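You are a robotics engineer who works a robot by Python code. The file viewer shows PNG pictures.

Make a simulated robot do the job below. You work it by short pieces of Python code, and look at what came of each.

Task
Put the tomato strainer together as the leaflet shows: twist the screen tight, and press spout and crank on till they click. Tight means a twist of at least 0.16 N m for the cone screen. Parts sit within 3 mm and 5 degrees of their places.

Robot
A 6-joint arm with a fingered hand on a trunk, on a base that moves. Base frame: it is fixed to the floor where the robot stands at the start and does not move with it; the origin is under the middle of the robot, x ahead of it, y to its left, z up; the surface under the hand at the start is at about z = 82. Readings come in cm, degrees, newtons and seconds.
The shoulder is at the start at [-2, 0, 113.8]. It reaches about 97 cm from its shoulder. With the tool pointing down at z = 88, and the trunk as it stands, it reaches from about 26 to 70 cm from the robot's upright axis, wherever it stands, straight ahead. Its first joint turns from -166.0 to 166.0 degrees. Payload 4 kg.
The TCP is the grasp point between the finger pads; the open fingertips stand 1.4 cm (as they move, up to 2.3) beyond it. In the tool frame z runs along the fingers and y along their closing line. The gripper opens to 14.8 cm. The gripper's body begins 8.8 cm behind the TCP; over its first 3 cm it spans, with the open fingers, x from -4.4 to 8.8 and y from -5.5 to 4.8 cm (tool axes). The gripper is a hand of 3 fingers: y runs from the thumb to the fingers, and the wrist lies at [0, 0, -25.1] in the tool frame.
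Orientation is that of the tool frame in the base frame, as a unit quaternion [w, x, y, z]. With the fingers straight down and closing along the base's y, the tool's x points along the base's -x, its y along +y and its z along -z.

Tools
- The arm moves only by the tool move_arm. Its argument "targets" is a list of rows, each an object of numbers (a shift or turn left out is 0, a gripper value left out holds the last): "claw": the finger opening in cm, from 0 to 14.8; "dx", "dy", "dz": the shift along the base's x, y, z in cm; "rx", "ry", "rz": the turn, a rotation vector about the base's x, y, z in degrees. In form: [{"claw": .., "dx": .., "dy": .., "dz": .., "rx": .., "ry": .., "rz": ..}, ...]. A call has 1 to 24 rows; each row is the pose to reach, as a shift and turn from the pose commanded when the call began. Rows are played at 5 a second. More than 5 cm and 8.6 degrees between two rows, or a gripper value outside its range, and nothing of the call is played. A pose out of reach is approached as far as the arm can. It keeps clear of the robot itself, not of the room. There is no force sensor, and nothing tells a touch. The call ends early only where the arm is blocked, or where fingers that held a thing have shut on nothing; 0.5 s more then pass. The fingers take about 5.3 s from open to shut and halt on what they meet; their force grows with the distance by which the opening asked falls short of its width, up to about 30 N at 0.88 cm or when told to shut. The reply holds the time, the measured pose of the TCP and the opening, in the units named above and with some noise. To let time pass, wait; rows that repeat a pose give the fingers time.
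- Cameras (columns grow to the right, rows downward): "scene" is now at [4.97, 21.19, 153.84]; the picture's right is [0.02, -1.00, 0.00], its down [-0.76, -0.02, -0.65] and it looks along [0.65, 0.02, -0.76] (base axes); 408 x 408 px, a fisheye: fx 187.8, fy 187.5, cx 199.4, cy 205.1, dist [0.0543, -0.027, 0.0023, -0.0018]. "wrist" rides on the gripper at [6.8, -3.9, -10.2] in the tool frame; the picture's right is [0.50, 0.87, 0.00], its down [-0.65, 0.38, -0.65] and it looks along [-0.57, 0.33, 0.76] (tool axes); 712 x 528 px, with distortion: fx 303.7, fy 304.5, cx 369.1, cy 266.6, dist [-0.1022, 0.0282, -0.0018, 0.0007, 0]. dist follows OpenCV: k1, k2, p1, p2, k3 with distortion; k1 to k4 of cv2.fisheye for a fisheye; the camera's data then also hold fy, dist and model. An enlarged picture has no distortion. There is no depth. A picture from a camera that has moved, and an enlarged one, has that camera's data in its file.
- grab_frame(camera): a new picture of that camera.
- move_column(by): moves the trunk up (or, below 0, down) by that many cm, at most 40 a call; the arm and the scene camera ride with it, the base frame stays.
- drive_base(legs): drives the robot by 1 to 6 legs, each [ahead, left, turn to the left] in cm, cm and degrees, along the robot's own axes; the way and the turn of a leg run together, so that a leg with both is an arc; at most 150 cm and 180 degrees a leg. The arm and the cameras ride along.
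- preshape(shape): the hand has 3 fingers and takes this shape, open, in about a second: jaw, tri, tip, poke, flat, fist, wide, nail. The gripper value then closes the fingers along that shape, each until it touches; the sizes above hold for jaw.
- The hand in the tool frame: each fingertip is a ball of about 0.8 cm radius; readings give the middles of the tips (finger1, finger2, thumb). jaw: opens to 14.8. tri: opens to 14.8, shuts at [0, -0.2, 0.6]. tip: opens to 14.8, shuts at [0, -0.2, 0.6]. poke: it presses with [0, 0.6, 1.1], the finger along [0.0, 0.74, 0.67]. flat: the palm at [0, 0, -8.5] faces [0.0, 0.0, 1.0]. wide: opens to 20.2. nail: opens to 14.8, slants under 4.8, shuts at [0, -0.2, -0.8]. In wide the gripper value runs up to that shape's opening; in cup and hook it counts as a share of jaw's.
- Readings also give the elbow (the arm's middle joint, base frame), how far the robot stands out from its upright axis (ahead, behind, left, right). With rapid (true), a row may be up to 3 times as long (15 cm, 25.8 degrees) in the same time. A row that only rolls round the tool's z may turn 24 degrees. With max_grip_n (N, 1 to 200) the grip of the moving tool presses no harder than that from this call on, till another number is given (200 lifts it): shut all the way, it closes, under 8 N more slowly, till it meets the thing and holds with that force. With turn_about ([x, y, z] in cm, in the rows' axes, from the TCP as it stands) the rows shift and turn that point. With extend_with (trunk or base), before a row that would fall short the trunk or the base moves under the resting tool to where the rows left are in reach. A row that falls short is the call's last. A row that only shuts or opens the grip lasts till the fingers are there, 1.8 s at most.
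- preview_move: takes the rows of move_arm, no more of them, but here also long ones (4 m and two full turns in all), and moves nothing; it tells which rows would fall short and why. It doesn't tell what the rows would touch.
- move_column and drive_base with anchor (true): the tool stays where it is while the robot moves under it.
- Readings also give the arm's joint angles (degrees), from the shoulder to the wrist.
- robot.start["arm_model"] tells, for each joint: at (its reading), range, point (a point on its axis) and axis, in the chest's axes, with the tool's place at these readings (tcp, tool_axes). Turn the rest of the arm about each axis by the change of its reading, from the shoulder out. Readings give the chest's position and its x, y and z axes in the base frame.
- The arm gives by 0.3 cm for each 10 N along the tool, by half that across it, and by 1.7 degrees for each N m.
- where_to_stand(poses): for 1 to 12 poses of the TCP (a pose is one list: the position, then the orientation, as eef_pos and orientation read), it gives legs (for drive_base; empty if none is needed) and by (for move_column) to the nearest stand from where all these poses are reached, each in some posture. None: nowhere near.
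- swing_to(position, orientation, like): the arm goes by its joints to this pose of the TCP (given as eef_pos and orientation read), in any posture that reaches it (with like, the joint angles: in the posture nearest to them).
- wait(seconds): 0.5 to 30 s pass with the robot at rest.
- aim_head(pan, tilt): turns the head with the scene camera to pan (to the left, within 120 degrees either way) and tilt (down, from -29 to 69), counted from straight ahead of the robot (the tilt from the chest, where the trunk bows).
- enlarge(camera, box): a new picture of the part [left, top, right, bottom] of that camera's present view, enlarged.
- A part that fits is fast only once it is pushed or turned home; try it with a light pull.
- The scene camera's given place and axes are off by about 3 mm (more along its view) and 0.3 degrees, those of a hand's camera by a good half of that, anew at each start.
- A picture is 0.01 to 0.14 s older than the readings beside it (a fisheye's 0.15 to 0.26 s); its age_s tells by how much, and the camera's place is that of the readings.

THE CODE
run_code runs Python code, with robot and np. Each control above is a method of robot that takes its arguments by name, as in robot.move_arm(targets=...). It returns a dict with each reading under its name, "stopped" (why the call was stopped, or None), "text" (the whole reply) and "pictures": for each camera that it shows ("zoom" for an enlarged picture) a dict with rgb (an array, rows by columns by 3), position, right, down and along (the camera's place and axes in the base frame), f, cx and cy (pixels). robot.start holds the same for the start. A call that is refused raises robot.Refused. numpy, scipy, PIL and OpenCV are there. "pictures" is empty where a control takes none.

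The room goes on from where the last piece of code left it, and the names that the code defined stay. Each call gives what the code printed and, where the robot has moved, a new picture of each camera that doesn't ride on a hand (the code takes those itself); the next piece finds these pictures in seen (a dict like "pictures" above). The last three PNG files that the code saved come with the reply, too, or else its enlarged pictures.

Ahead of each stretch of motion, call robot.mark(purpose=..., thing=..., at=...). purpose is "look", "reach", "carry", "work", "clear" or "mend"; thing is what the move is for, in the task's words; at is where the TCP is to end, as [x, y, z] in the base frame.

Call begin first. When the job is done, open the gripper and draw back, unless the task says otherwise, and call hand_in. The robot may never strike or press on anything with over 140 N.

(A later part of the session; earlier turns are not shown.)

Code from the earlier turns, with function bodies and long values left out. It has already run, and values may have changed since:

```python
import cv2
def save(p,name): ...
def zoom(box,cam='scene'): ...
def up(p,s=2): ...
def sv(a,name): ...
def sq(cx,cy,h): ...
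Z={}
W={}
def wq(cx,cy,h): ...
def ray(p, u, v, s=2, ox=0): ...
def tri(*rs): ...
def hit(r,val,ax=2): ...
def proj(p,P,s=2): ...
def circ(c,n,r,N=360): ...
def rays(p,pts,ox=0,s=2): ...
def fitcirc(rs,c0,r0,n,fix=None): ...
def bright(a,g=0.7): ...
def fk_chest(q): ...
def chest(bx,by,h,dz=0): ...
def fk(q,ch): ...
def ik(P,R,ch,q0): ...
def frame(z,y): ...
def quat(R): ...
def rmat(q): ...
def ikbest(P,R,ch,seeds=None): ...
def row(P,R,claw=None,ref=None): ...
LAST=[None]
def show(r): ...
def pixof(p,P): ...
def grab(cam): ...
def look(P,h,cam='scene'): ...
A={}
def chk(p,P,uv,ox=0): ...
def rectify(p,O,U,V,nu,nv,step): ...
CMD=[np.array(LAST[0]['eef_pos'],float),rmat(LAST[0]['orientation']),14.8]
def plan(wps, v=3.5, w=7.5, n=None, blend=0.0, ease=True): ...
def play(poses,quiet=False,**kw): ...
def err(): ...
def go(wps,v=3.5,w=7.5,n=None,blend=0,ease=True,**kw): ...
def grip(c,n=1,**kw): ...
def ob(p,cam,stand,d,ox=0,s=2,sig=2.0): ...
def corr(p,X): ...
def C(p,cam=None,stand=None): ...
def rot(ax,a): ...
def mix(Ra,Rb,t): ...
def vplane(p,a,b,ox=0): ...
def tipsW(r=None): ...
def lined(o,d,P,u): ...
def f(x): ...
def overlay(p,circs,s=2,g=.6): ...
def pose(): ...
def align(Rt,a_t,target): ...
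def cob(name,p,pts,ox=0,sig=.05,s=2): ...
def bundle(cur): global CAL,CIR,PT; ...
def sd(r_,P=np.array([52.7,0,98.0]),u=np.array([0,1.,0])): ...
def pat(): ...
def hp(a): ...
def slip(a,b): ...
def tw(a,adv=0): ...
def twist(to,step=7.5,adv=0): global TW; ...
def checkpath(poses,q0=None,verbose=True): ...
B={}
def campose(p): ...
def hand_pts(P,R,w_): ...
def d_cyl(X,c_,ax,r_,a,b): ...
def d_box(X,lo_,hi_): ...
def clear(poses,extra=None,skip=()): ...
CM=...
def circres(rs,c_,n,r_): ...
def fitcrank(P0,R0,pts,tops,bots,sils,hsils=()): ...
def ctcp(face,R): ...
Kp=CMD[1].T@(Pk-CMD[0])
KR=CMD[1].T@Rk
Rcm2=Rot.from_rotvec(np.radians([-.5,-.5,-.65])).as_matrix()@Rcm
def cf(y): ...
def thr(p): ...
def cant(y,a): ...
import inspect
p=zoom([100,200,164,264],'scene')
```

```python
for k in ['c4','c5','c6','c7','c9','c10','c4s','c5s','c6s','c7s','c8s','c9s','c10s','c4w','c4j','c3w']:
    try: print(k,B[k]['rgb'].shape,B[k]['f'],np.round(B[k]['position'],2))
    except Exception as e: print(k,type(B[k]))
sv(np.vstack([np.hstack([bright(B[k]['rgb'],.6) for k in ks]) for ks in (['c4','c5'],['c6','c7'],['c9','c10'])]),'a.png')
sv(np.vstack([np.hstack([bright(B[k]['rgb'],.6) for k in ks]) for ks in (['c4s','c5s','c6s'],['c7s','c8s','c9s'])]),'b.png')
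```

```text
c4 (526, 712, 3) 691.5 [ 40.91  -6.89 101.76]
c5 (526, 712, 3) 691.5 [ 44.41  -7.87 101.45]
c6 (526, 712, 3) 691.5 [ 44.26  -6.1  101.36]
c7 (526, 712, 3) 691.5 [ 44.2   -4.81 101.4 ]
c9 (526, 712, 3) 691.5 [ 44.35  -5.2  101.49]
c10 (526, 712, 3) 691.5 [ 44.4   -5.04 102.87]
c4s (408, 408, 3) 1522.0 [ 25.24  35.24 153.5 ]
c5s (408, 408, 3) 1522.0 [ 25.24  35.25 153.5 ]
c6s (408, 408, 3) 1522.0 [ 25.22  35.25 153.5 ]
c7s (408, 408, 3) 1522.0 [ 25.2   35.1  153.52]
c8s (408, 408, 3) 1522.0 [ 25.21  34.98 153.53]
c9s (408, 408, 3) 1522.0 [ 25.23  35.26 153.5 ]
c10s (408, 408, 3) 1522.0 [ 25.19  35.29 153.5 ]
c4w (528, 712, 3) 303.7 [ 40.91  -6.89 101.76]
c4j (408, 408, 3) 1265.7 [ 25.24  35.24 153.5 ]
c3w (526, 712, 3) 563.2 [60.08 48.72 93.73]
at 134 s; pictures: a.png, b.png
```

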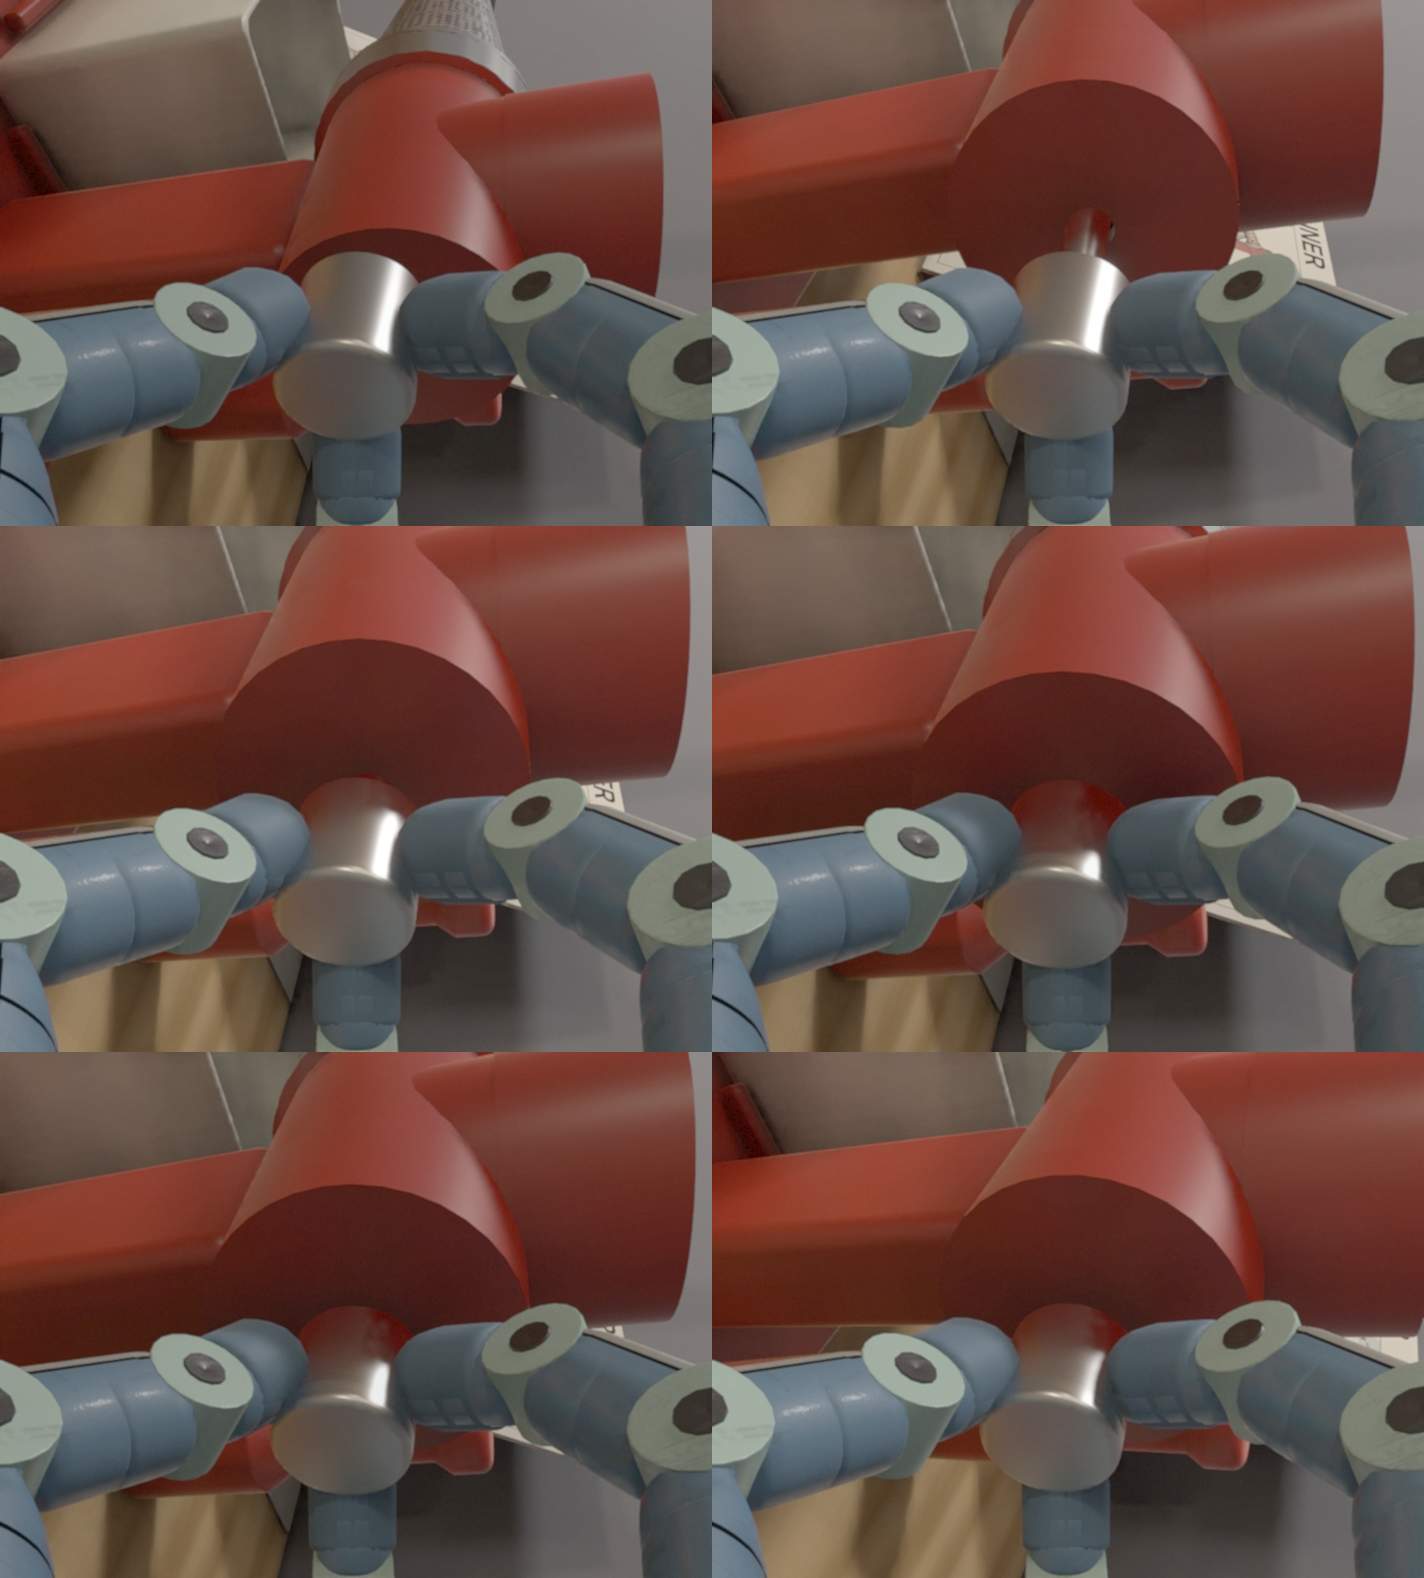

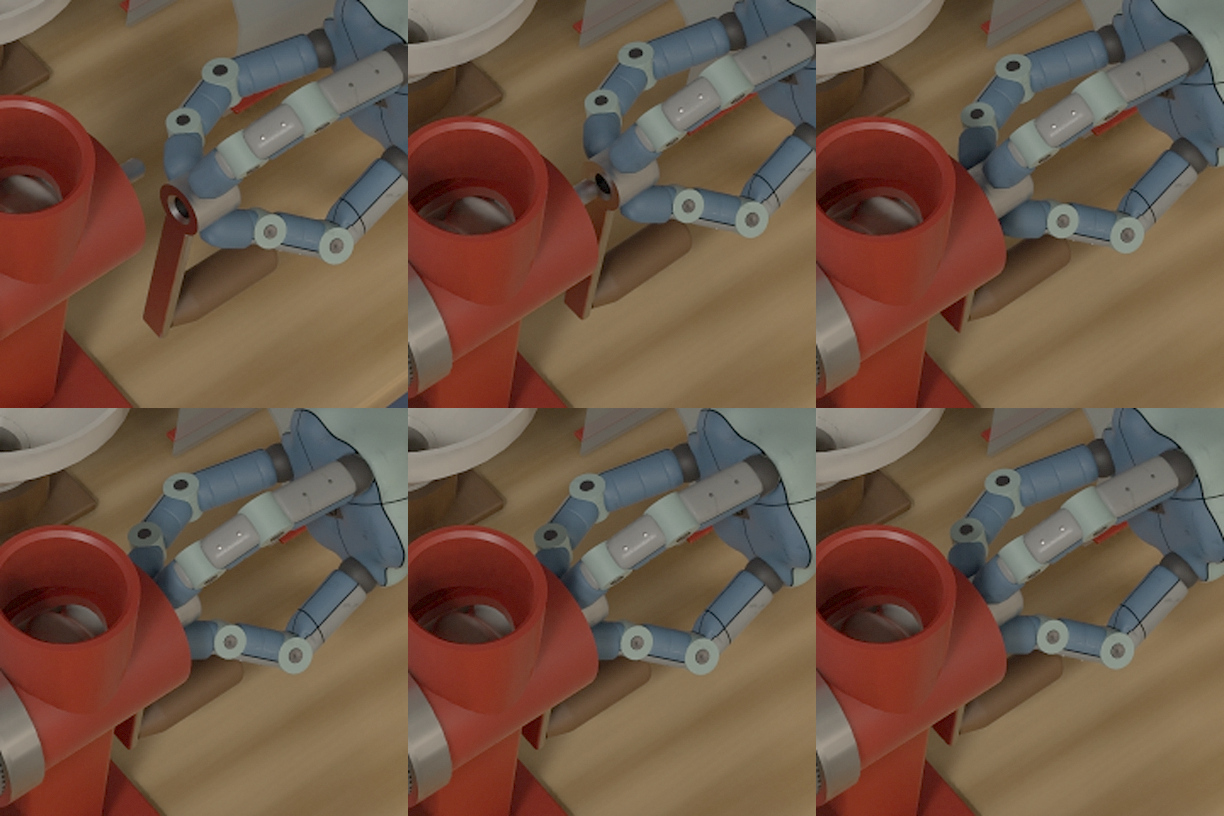

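```python
def avgzoom(box,n=8,cam='scene'):
    ps=[zoom(box,cam) for _ in range(n)]
    p=dict(ps[0]);p['rgb']=np.mean([q['rgb'].astype(float) for q in ps],0).round().astype(np.uint8);return p
L6=avgzoom([97,218,123,244]);sv(bright(up(L6,3),.7),'l6.png')
L5=avgzoom([84,226,110,252]);sv(bright(up(L5,3),.7),'l5.png')
sv(bright(up(A['wleaf'],2),.7),'l4.png')
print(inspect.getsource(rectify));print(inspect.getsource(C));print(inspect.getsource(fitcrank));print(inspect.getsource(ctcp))
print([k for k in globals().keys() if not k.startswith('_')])
```

```text
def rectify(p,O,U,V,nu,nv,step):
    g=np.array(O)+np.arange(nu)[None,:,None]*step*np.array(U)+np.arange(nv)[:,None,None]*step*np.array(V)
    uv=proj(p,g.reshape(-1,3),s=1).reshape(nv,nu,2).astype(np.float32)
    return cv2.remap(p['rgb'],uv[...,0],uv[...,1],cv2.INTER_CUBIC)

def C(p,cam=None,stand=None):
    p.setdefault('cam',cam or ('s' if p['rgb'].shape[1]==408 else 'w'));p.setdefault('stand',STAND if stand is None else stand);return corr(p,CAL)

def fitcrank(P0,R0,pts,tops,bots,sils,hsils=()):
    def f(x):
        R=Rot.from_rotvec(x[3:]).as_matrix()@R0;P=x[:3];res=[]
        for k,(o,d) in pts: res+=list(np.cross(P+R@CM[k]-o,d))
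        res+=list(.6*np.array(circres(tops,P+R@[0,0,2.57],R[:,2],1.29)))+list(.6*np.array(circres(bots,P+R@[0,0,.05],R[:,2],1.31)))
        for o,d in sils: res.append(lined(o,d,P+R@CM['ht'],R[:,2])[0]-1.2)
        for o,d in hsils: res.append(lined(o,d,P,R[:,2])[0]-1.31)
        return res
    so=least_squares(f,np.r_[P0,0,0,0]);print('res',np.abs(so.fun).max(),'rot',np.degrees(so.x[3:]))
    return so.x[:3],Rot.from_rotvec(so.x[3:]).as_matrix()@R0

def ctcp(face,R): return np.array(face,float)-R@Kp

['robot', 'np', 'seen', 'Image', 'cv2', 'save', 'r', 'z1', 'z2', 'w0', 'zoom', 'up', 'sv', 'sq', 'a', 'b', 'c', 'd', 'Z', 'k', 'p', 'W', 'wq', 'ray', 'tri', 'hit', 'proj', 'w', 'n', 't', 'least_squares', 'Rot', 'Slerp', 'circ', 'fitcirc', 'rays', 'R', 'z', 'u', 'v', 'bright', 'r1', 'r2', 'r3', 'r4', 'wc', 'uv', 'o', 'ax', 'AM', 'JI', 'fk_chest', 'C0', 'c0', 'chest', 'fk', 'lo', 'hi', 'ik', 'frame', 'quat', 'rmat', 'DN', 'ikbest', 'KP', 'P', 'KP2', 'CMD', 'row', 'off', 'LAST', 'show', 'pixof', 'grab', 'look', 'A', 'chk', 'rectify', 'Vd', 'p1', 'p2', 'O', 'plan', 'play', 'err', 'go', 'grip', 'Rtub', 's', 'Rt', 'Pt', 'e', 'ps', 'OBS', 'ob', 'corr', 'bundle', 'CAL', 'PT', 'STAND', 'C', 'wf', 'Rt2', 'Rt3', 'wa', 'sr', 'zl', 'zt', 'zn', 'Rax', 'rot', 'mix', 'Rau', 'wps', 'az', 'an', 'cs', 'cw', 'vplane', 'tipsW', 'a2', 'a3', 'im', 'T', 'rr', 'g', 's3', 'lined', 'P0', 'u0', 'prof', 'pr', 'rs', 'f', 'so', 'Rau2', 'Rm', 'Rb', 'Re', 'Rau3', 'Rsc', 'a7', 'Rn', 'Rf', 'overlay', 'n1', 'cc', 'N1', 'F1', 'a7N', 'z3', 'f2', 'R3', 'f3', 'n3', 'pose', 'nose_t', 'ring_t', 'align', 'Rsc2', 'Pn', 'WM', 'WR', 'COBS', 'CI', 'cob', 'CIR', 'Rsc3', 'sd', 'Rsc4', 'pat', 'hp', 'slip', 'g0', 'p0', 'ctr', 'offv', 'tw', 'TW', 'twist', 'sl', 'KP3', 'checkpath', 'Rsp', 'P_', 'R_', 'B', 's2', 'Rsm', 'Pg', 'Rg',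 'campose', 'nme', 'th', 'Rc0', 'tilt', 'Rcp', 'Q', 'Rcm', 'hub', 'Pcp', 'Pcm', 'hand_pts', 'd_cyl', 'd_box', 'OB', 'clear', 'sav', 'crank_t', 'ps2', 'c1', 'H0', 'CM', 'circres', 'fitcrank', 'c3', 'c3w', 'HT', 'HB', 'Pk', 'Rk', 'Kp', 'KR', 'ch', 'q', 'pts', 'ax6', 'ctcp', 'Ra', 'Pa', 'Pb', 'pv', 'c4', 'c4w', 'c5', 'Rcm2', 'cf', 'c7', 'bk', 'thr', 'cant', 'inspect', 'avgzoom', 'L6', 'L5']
at 134 s; pictures: l6.png, l5.png, l4.png
```

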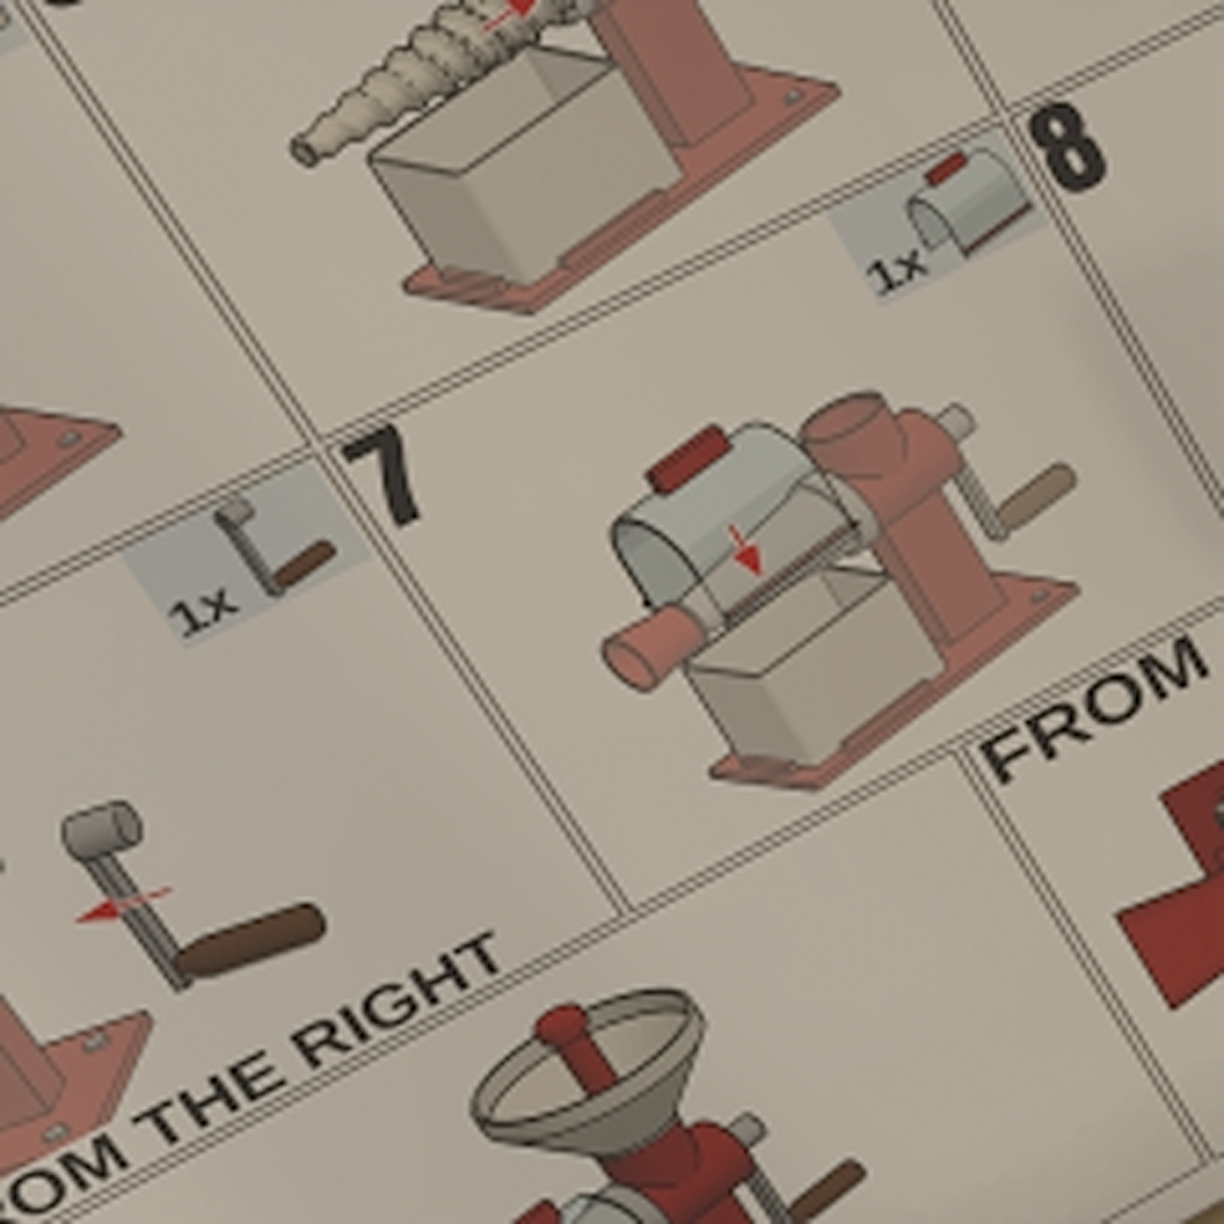

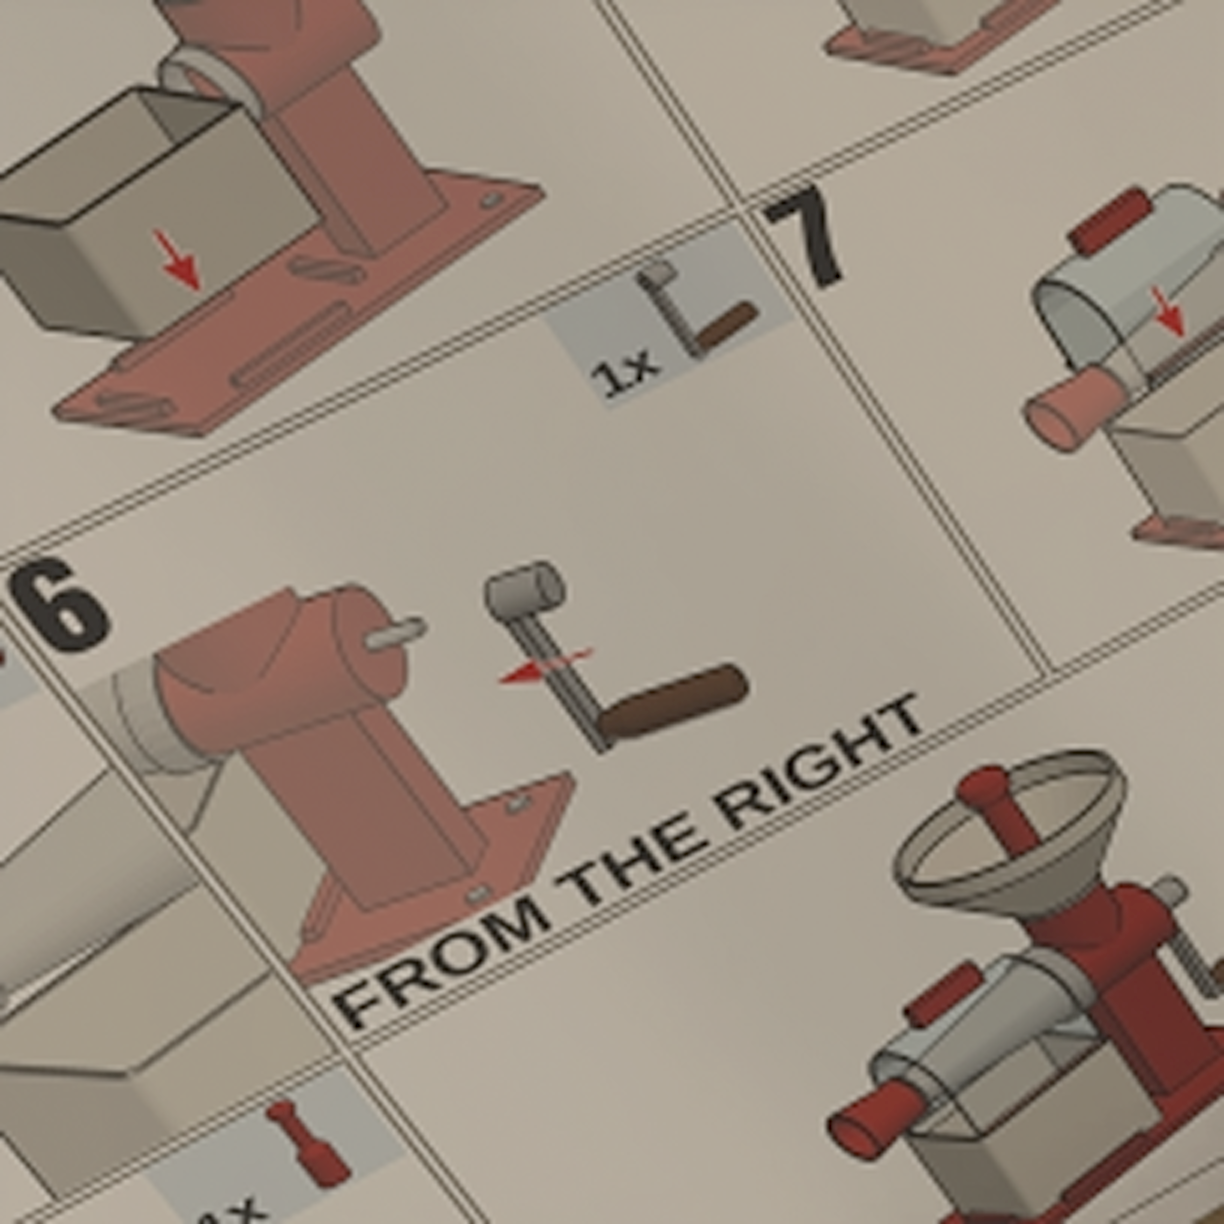

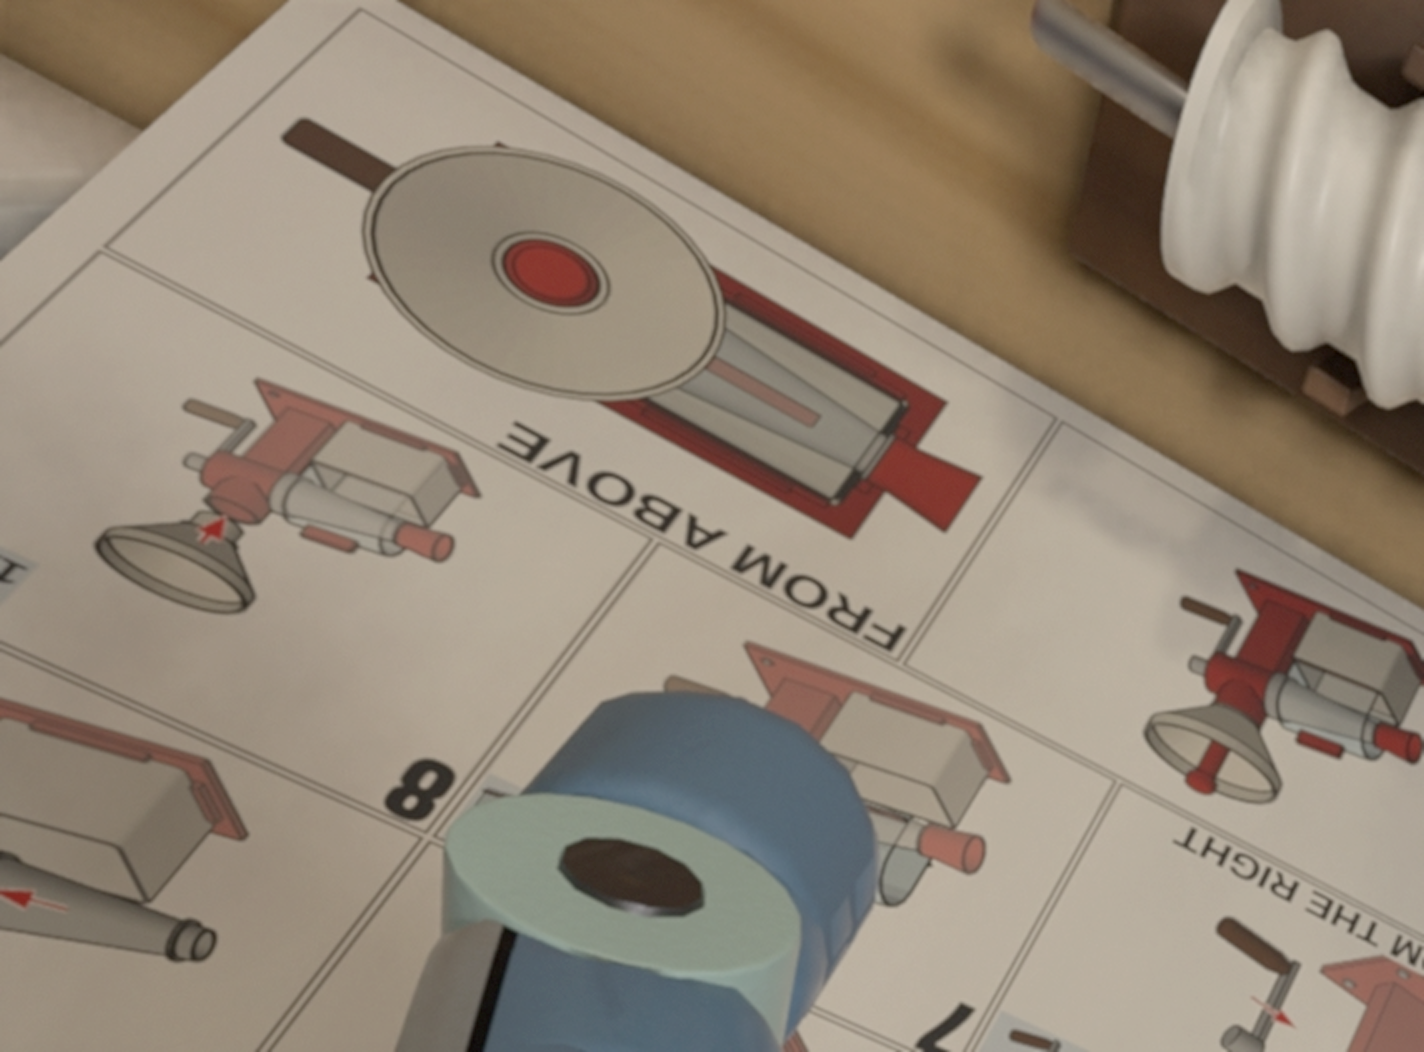

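```python
robot.mark(purpose='mend',thing='crank',at=[float(x) for x in cf(3.15)])
ps=plan([cant(5.0,5.0),(cf(4.8),Rcm2),(cf(3.15),Rcm2)],v=0.5,w=3)
checkpath(ps)
play(ps)
B['c11s']=look([52,3,97],14);B['c11']=zoom([219,110,519,332],'wrist')
sv(np.hstack([thr(B['c6s']),thr(B['c11s']),thr(B['c9s'])]),'a.png')
sv(np.hstack([bright(up(B['c5s']),.6),bright(up(B['c11s']),.6)]),'b.png')
sv(bright(up(B['c11']),.6),'c.png')
```

```text
0 [52.97  3.32 98.31] q [  52.   46.  104.   45.   95. -125.] e 0.0 wrist [ 50.3 -20.5 105.6] cam [ 43.7  -5.5 102.9]
1 [52.97  3.21 98.27] q [  52.   48.  103.   45.   97. -125.] e 0.0 wrist [ 50.3 -20.9 104.4] cam [ 43.7  -5.8 102.5]
2 [52.97  3.09 98.24] q [  52.   49.  102.   46.  100. -125.] e 0.0 wrist [ 50.3 -21.3 103.2] cam [ 43.7  -6.1 102. ]
3 [52.97  2.94 98.2 ] q [  52.   51.  101.   46.  102. -125.] e 0.0 wrist [ 50.3 -21.7 102.1] cam [ 43.7  -6.4 101.6]
4 [52.97  2.48 98.2 ] q [  52.   51.  100.   46.  102. -125.] e 0.0 wrist [ 50.3 -22.1 102.1] cam [ 43.7  -6.9 101.6]
5 [52.97  2.02 98.2 ] q [  53.   52.   99.   45.  103. -125.] e 0.0 wrist [ 50.3 -22.6 102.1] cam [ 43.7  -7.4 101.6]
6 [52.97  1.55 98.2 ] q [  53.   52.   98.   45.  103. -124.] e 0.0 wrist [ 50.3 -23.1 102.1] cam [ 43.7  -7.8 101.6]
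7 [52.97  1.32 98.2 ] q [  53.   52.   98.   45.  104. -124.] e 0.0 wrist [ 50.3 -23.3 102.1] cam [ 43.7  -8.  101.6]
t 136.3 stopped None pos [53.04, 1.18, 98.07] q [-0.198, 0.307, 0.695, 0.619] w 3.23 
 tips [[1.54, 0.73, 0.15], [-1.36, 0.64, 0.38], [0.0, -2.04, 0.33]] J [53.0, 52.4, 0.0, 97.6, 45.3, 103.5, -124.1] base [22.01, 18.91, -0.1] trunk [-28.7, 3.0]
 err [ 0.07 -0.14 -0.13] [-0.03 -0.1   0.04]
at 136 s; pictures: scene, a.png, b.png, c.png
```

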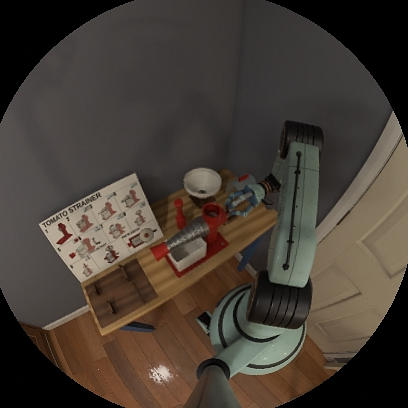

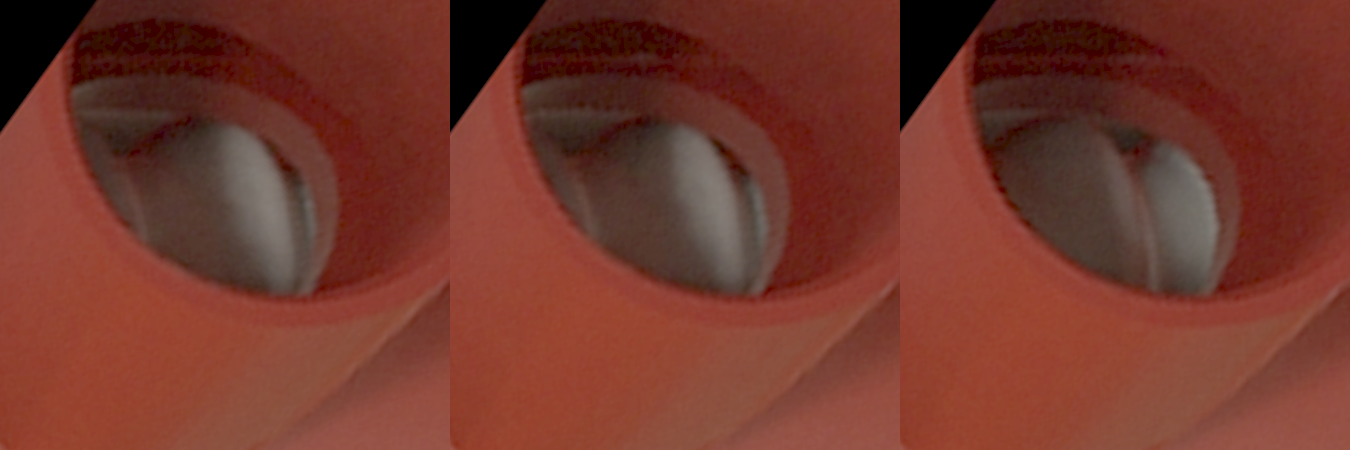

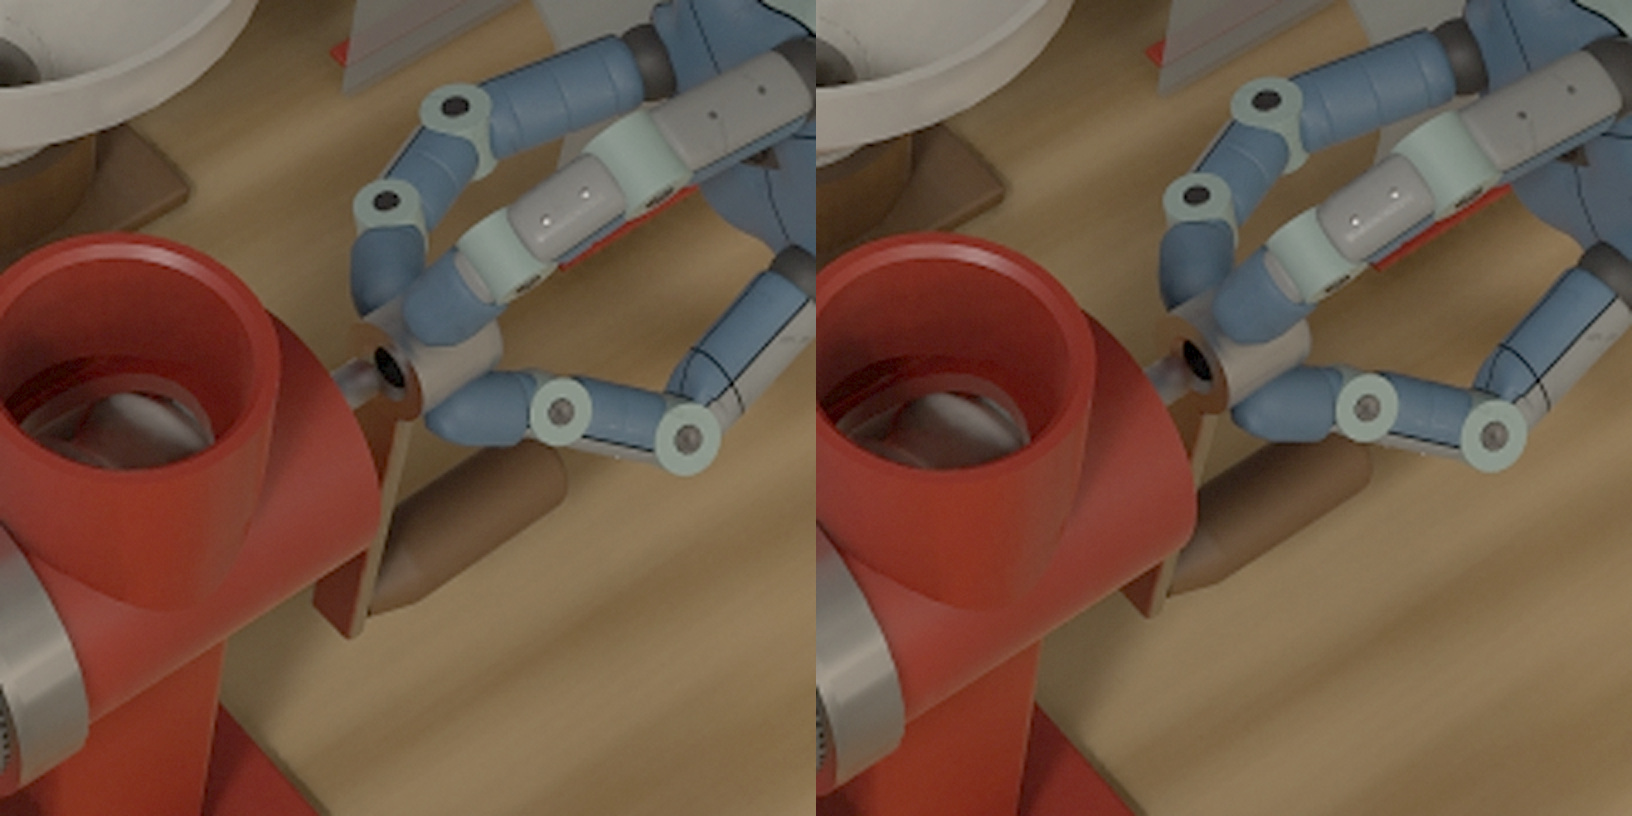

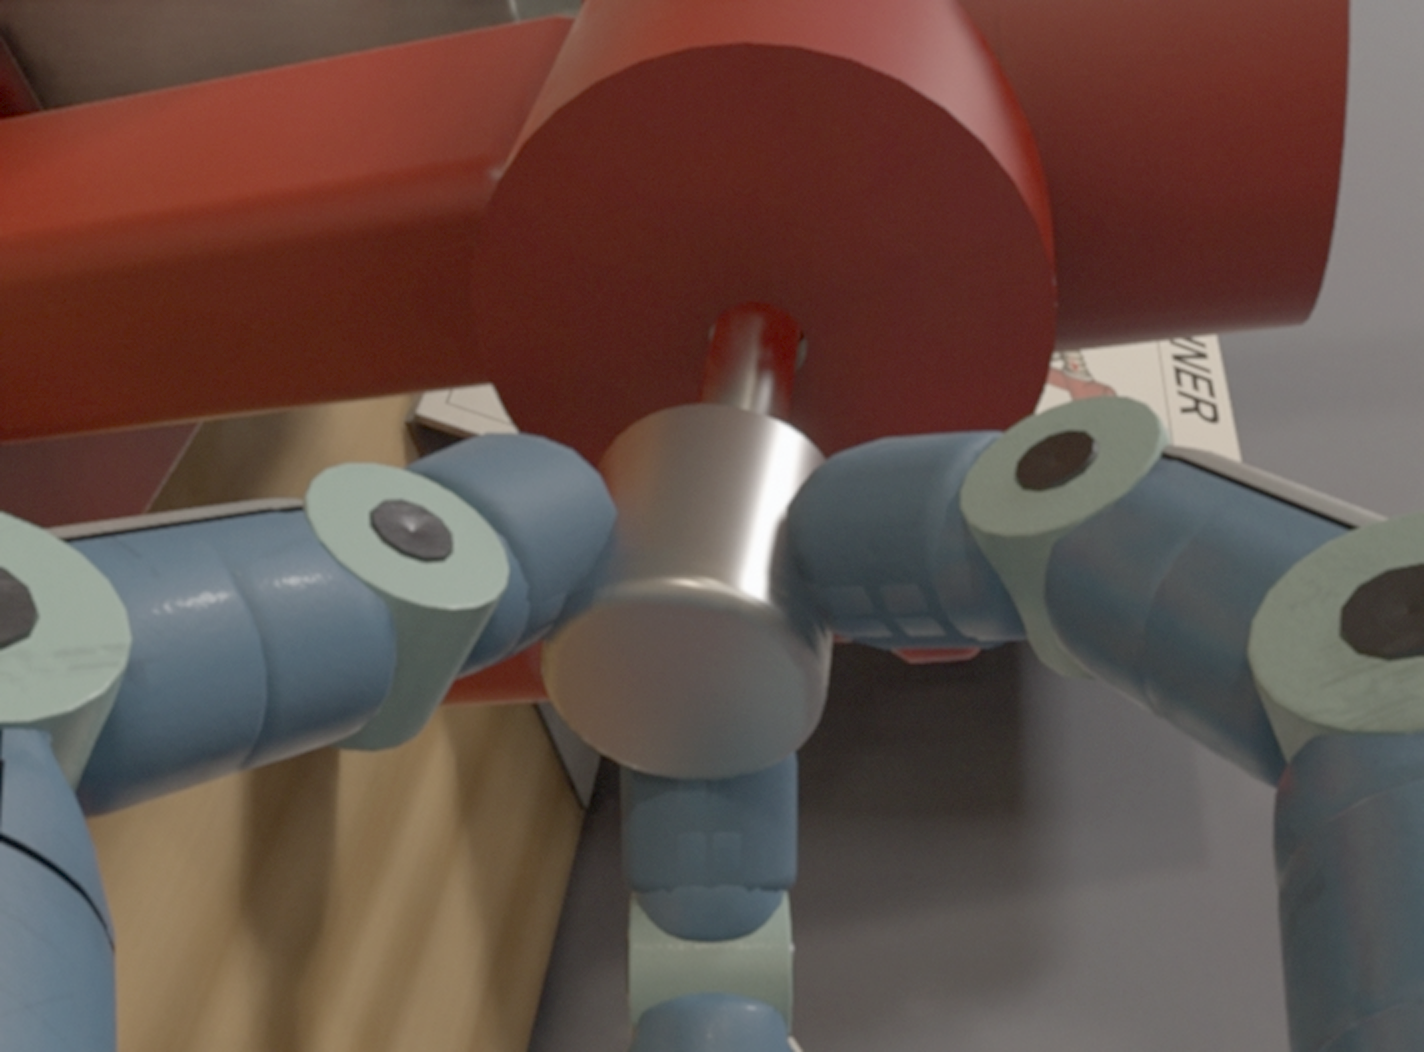

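```python
print(CM,Kp,KR)
g=grab('scene');u,v=pixof(g,[52.7,1.5,95])[0];print(u,v)
S1=avgzoom([u-13,v-13,u+13,v+13],6);C(S1)
W1=avgzoom([89,140,429,392],4,'wrist');C(W1)
sv(bright(up(S1,3),.6),'a.png');sv(bright(up(W1,2),.6),'b.png')
def crop(p,u,v,h,s): return cv2.resize(p['rgb'][v-h:v+h,u-h:u+h],None,fx=s,fy=s,interpolation=cv2.INTER_CUBIC)
sv(bright(np.hstack([crop(B['c5'],378,230,45,7),crop(B['c11'],378,175,45,7)]),.5),'c.png')
```

```text
{'top': array([-0.08,  0.04,  2.58]), 'ht': array([-9.84, -0.02,  7.43]), 'eL': array([-10.68,   0.67,   0.58]), 'eR': array([-10.71,  -0.67,   0.58]), 'bR': array([-1.29, -0.7 ,  0.58]), 'bL': array([-1.34,  0.73,  0.58]), 'sock': array([0., 0., 0.]), 'uL': array([-10.72,   0.72,   0.  ]), 'uR': array([-10.72,  -0.72,   0.  ])} [ 0.33 -0.26  1.81] [[ 0.66  0.73 -0.17]
 [ 0.73 -0.68 -0.05]
 [-0.15 -0.09 -0.98]]
230.29062855777693 213.15034604177956
at 136 s; pictures: a.png, b.png, c.png
```

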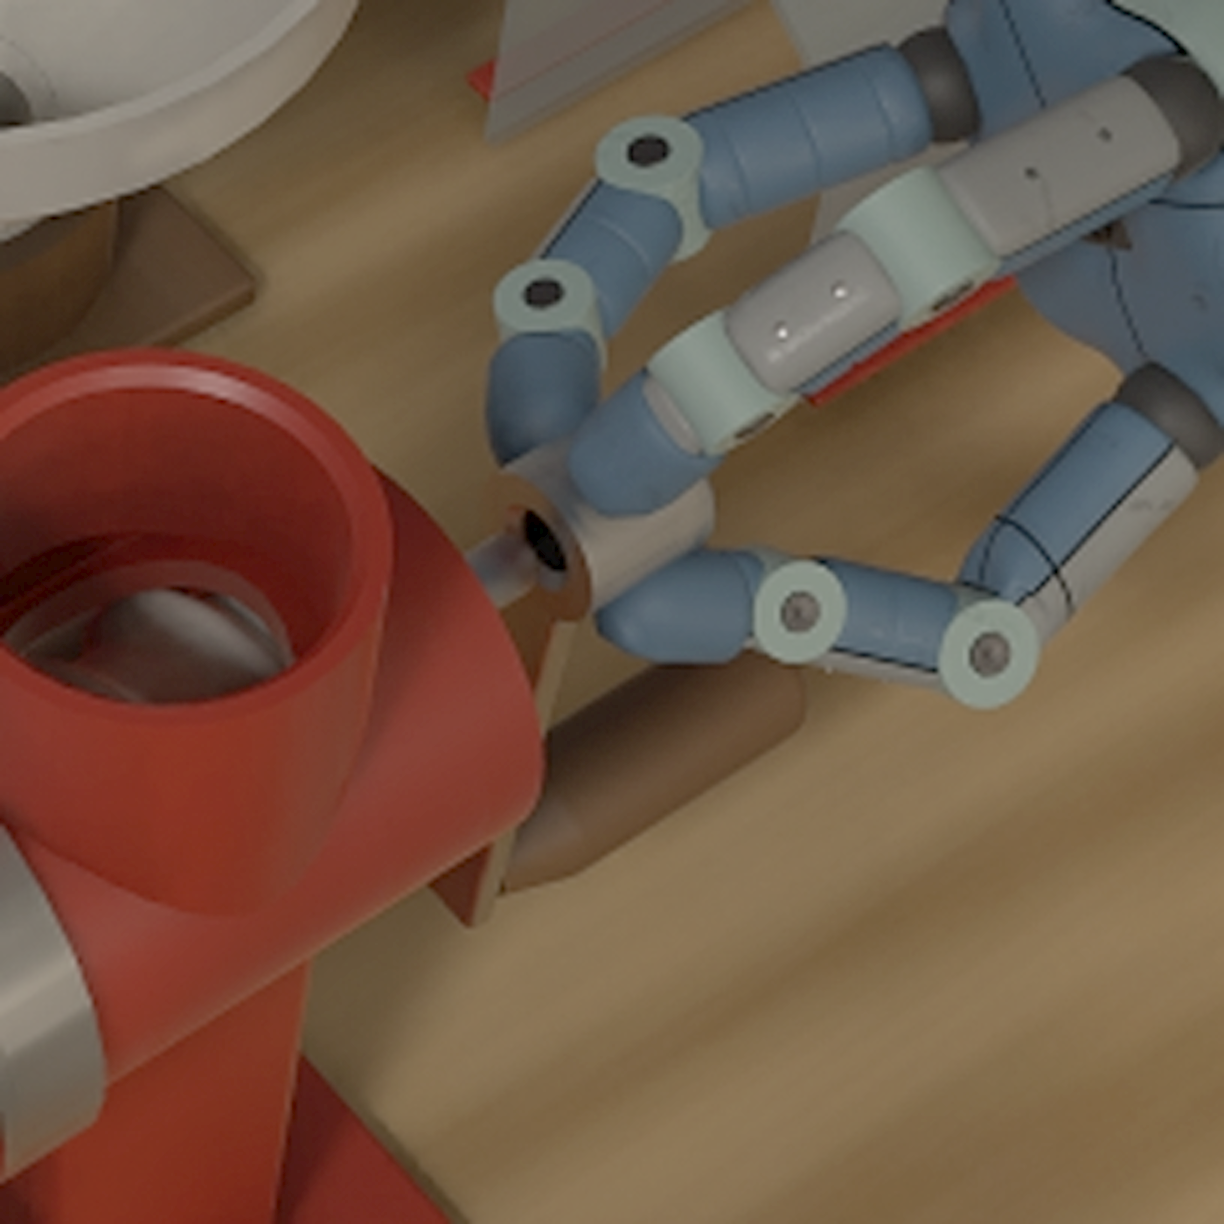

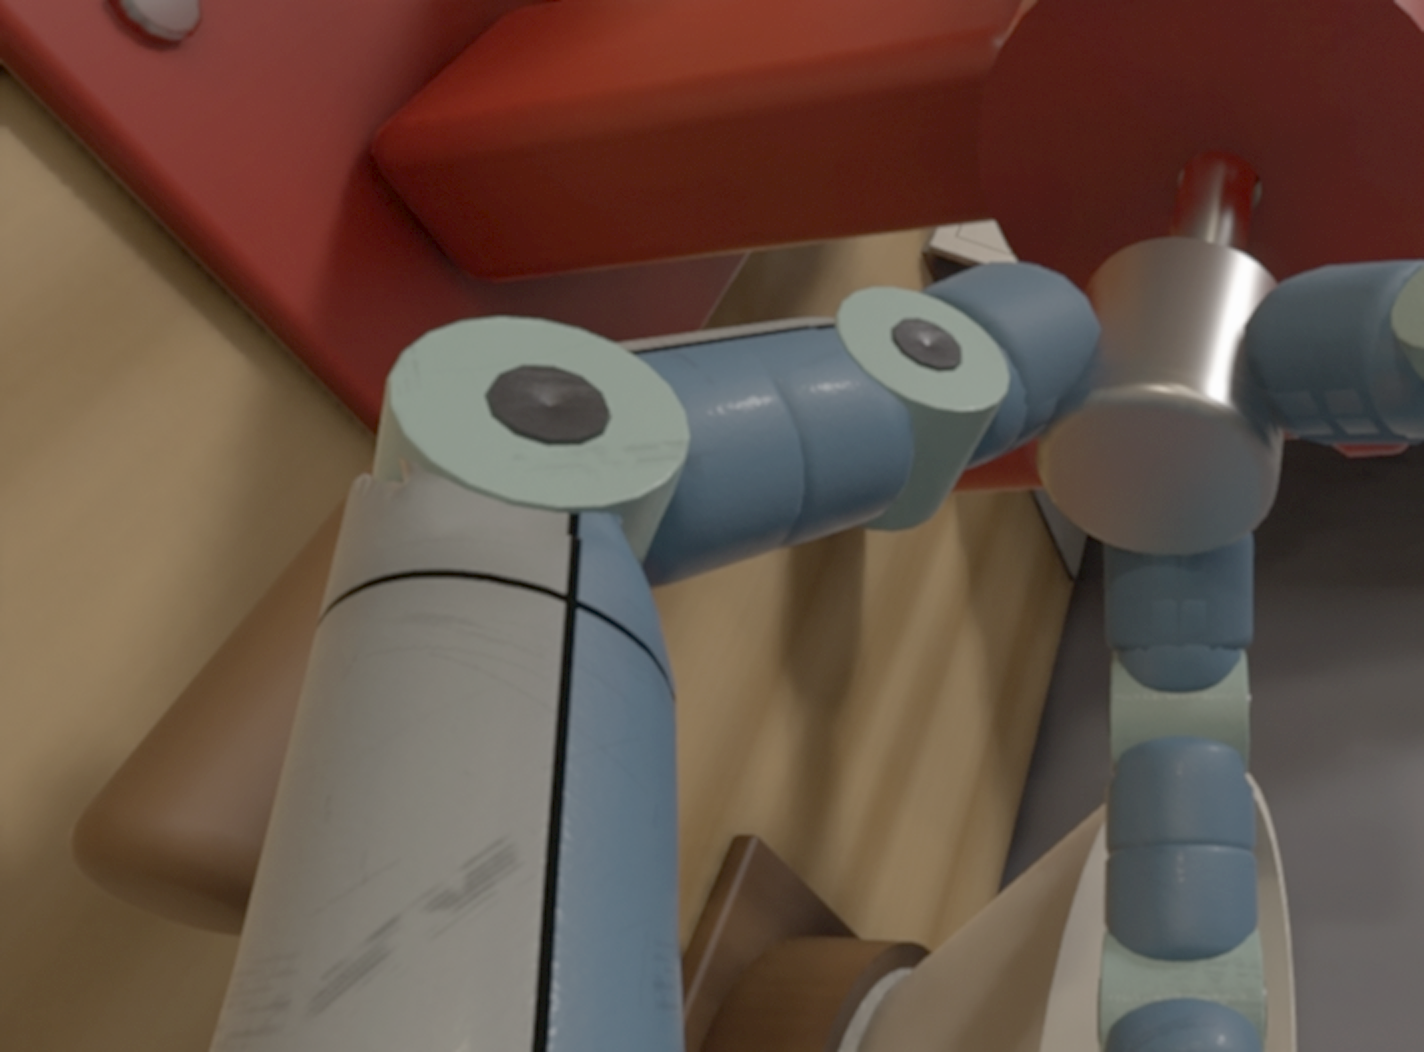

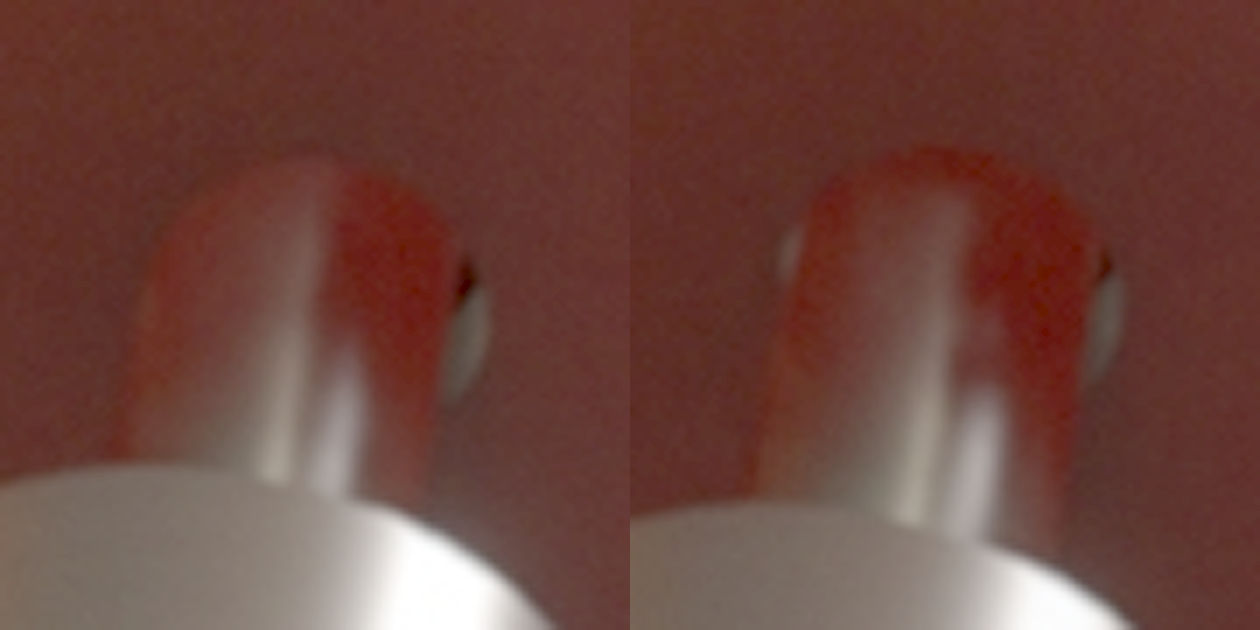

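```python
P,R=pose()
r3=lambda L:[ray(C(S1),u,v,s=3) for u,v in L]
r2_=lambda L:[ray(C(W1),u,v,s=2) for u,v in L]
pts=[('uL',r3([(473,926)])[0]),('eL',r3([(493,913)])[0])]
bots=r3([(486,510),(497,477),(520,477),(560,515),(590,580),(580,620)])+r2_([(1095,278),(1130,247),(1180,237),(1230,250),(1272,280)])
tops=r2_([(1040,465),(1065,515),(1110,545),(1160,552),(1220,541),(1265,508)])+r3([(713,510),(705,543)])
sils=r3([(545,735),(650,665),(585,868),(790,738)])+r2_([(335,510),(95,800)])
Pk2,Rk2=fitcrank(P+R@Kp,R@KR,pts,tops,bots,sils)
np.set_printoptions(precision=3)
print(Pk2);print(Rk2)
print('model',P+R@Kp);print(R@KR)
# barrel back in wrist picture
W2=B['c11'];C(W2)
print(fitcirc([ray(C(W2),u,v,s=2) for u,v in [(500,178),(560,108),(650,58),(750,43),(850,60),(950,115),(1020,190),(1055,290),(1045,380),(495,385),(520,430)]],[52.65,5.97,98.05],3.35,[0,1,0],fix=[3]))
```

```text
res 0.09006081682308016 rot [-0.4  -2.51 -0.01]
[52.63   3.272 97.965]
[[-0.054 -0.998 -0.011]
 [ 0.016  0.011 -1.   ]
 [ 0.998 -0.054  0.016]]
model [52.812  3.007 97.818]
[[-0.01  -1.    -0.011]
 [ 0.009  0.011 -1.   ]
 [ 1.    -0.01   0.009]]
(array([52.612,  6.336, 97.993,  3.35 ]), 0.021)
at 136 s; pictures: none, as the robot has not moved
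```

```python
np.set_printoptions(precision=2)
Rcm3=rot('y',3.0)@Rcm2
def cg(y): return ctcp([52.68,y,97.97],Rcm3)
BOX=[u-15,v-12,u+11,v+14]
def shot(n=4): return avgzoom(BOX,n)
def match(a,b,P,h,m=45):
    uu,vv=np.round(proj(C(a),np.array([P],float),s=1)[0]).astype(int)
    ga,gb=[cv2.GaussianBlur(np.sqrt(x['rgb'].astype(np.float32)),(0,0),.8) for x in (a,b)]
    t=ga[vv-h:vv+h+1,uu-h:uu+h+1];x0=max(uu-h-m,0);y0=max(vv-h-m,0)
    s=cv2.matchTemplate(gb[y0:vv+h+m+1,x0:uu+h+m+1],t,cv2.TM_CCOEFF_NORMED)
    j,i=np.unravel_index(np.argmax(s[1:-1,1:-1]),s[1:-1,1:-1].shape);j+=1;i+=1
    pk=lambda l,c,r:(l-r)/(2*(l-2*c+r))
    return np.array([x0+i+pk(*s[j,i-1:i+2])-(uu-h),y0+j+pk(*s[j-1:j+2,i])-(vv-h)]),s[j,i]
def dY(a,b,P,h,m=45):
    ref,_=match(a,b,[53.5,8.2,104.6],16,10);d,sc=match(a,b,P,h,m)
    q=proj(C(a),np.array([P,np.array(P)+[0,1,0]],float),s=1);e=q[1]-q[0]
    return round(float((d-ref)@e/(e@e)),3),round(float(np.cross(e,d-ref)/(e@e)),3),round(float(sc),2)
robot.mark(purpose='work',thing='crank',at=[float(x) for x in cg(5.7)])
go([(cg(3.5),Rcm3),(cg(5.0),Rcm3)],v=0.45,w=3)
K={5.0:shot()}
thj=hit(ray(C(S1),800,610,s=3),97.0)+[0,1.85,0.2]
go([(cg(5.7),Rcm3)],v=0.2)
K[5.7]=shot()
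print('hand',dY(K[5.0],K[5.7],thj,18),'auger',dY(K[5.0],K[5.7],hit(ray(C(S1),190,645,s=3),100.5),12,16))
sv(np.hstack([thr(S1),thr(K[5.0]),thr(K[5.7])]),'a.png')
sv(np.hstack([bright(up(K[5.0]),.6),bright(up(K[5.7]),.6)]),'b.png')
B['c12']=zoom([219,110,519,332],'wrist');sv(bright(up(B['c12']),.6),'c.png')
```

```text
t 138.0 stopped None pos [52.99, 3.08, 98.11] q [-0.214, 0.324, 0.69, 0.611] w 3.23 
 tips [[1.54, 0.73, 0.15], [-1.36, 0.64, 0.38], [0.0, -2.04, 0.33]] J [51.7, 50.9, 0.0, 100.7, 45.8, 101.6, -122.2] base [22.01, 18.91, -0.1] trunk [-28.7, 3.0]
 err [ 0.07 -0.09 -0.1 ] [-0.14 -0.22 -0.17]
t 139.5 stopped None pos [53.03, 3.67, 98.1] q [-0.214, 0.324, 0.69, 0.611] w 3.23 
 tips [[1.54, 0.73, 0.15], [-1.39, 0.65, 0.26], [0.0, -2.04, 0.33]] J [51.2, 50.4, 0.0, 101.9, 46.1, 100.9, -122.5] base [22.01, 18.91, -0.1] trunk [-28.7, 3.0]
 err [ 0.11 -0.2  -0.11] [-0.14 -0.22 -0.17]
hand (0.602, 0.067, 0.99) auger (0.211, 0.012, 0.97)
at 140 s; pictures: scene, a.png, b.png, c.png
```

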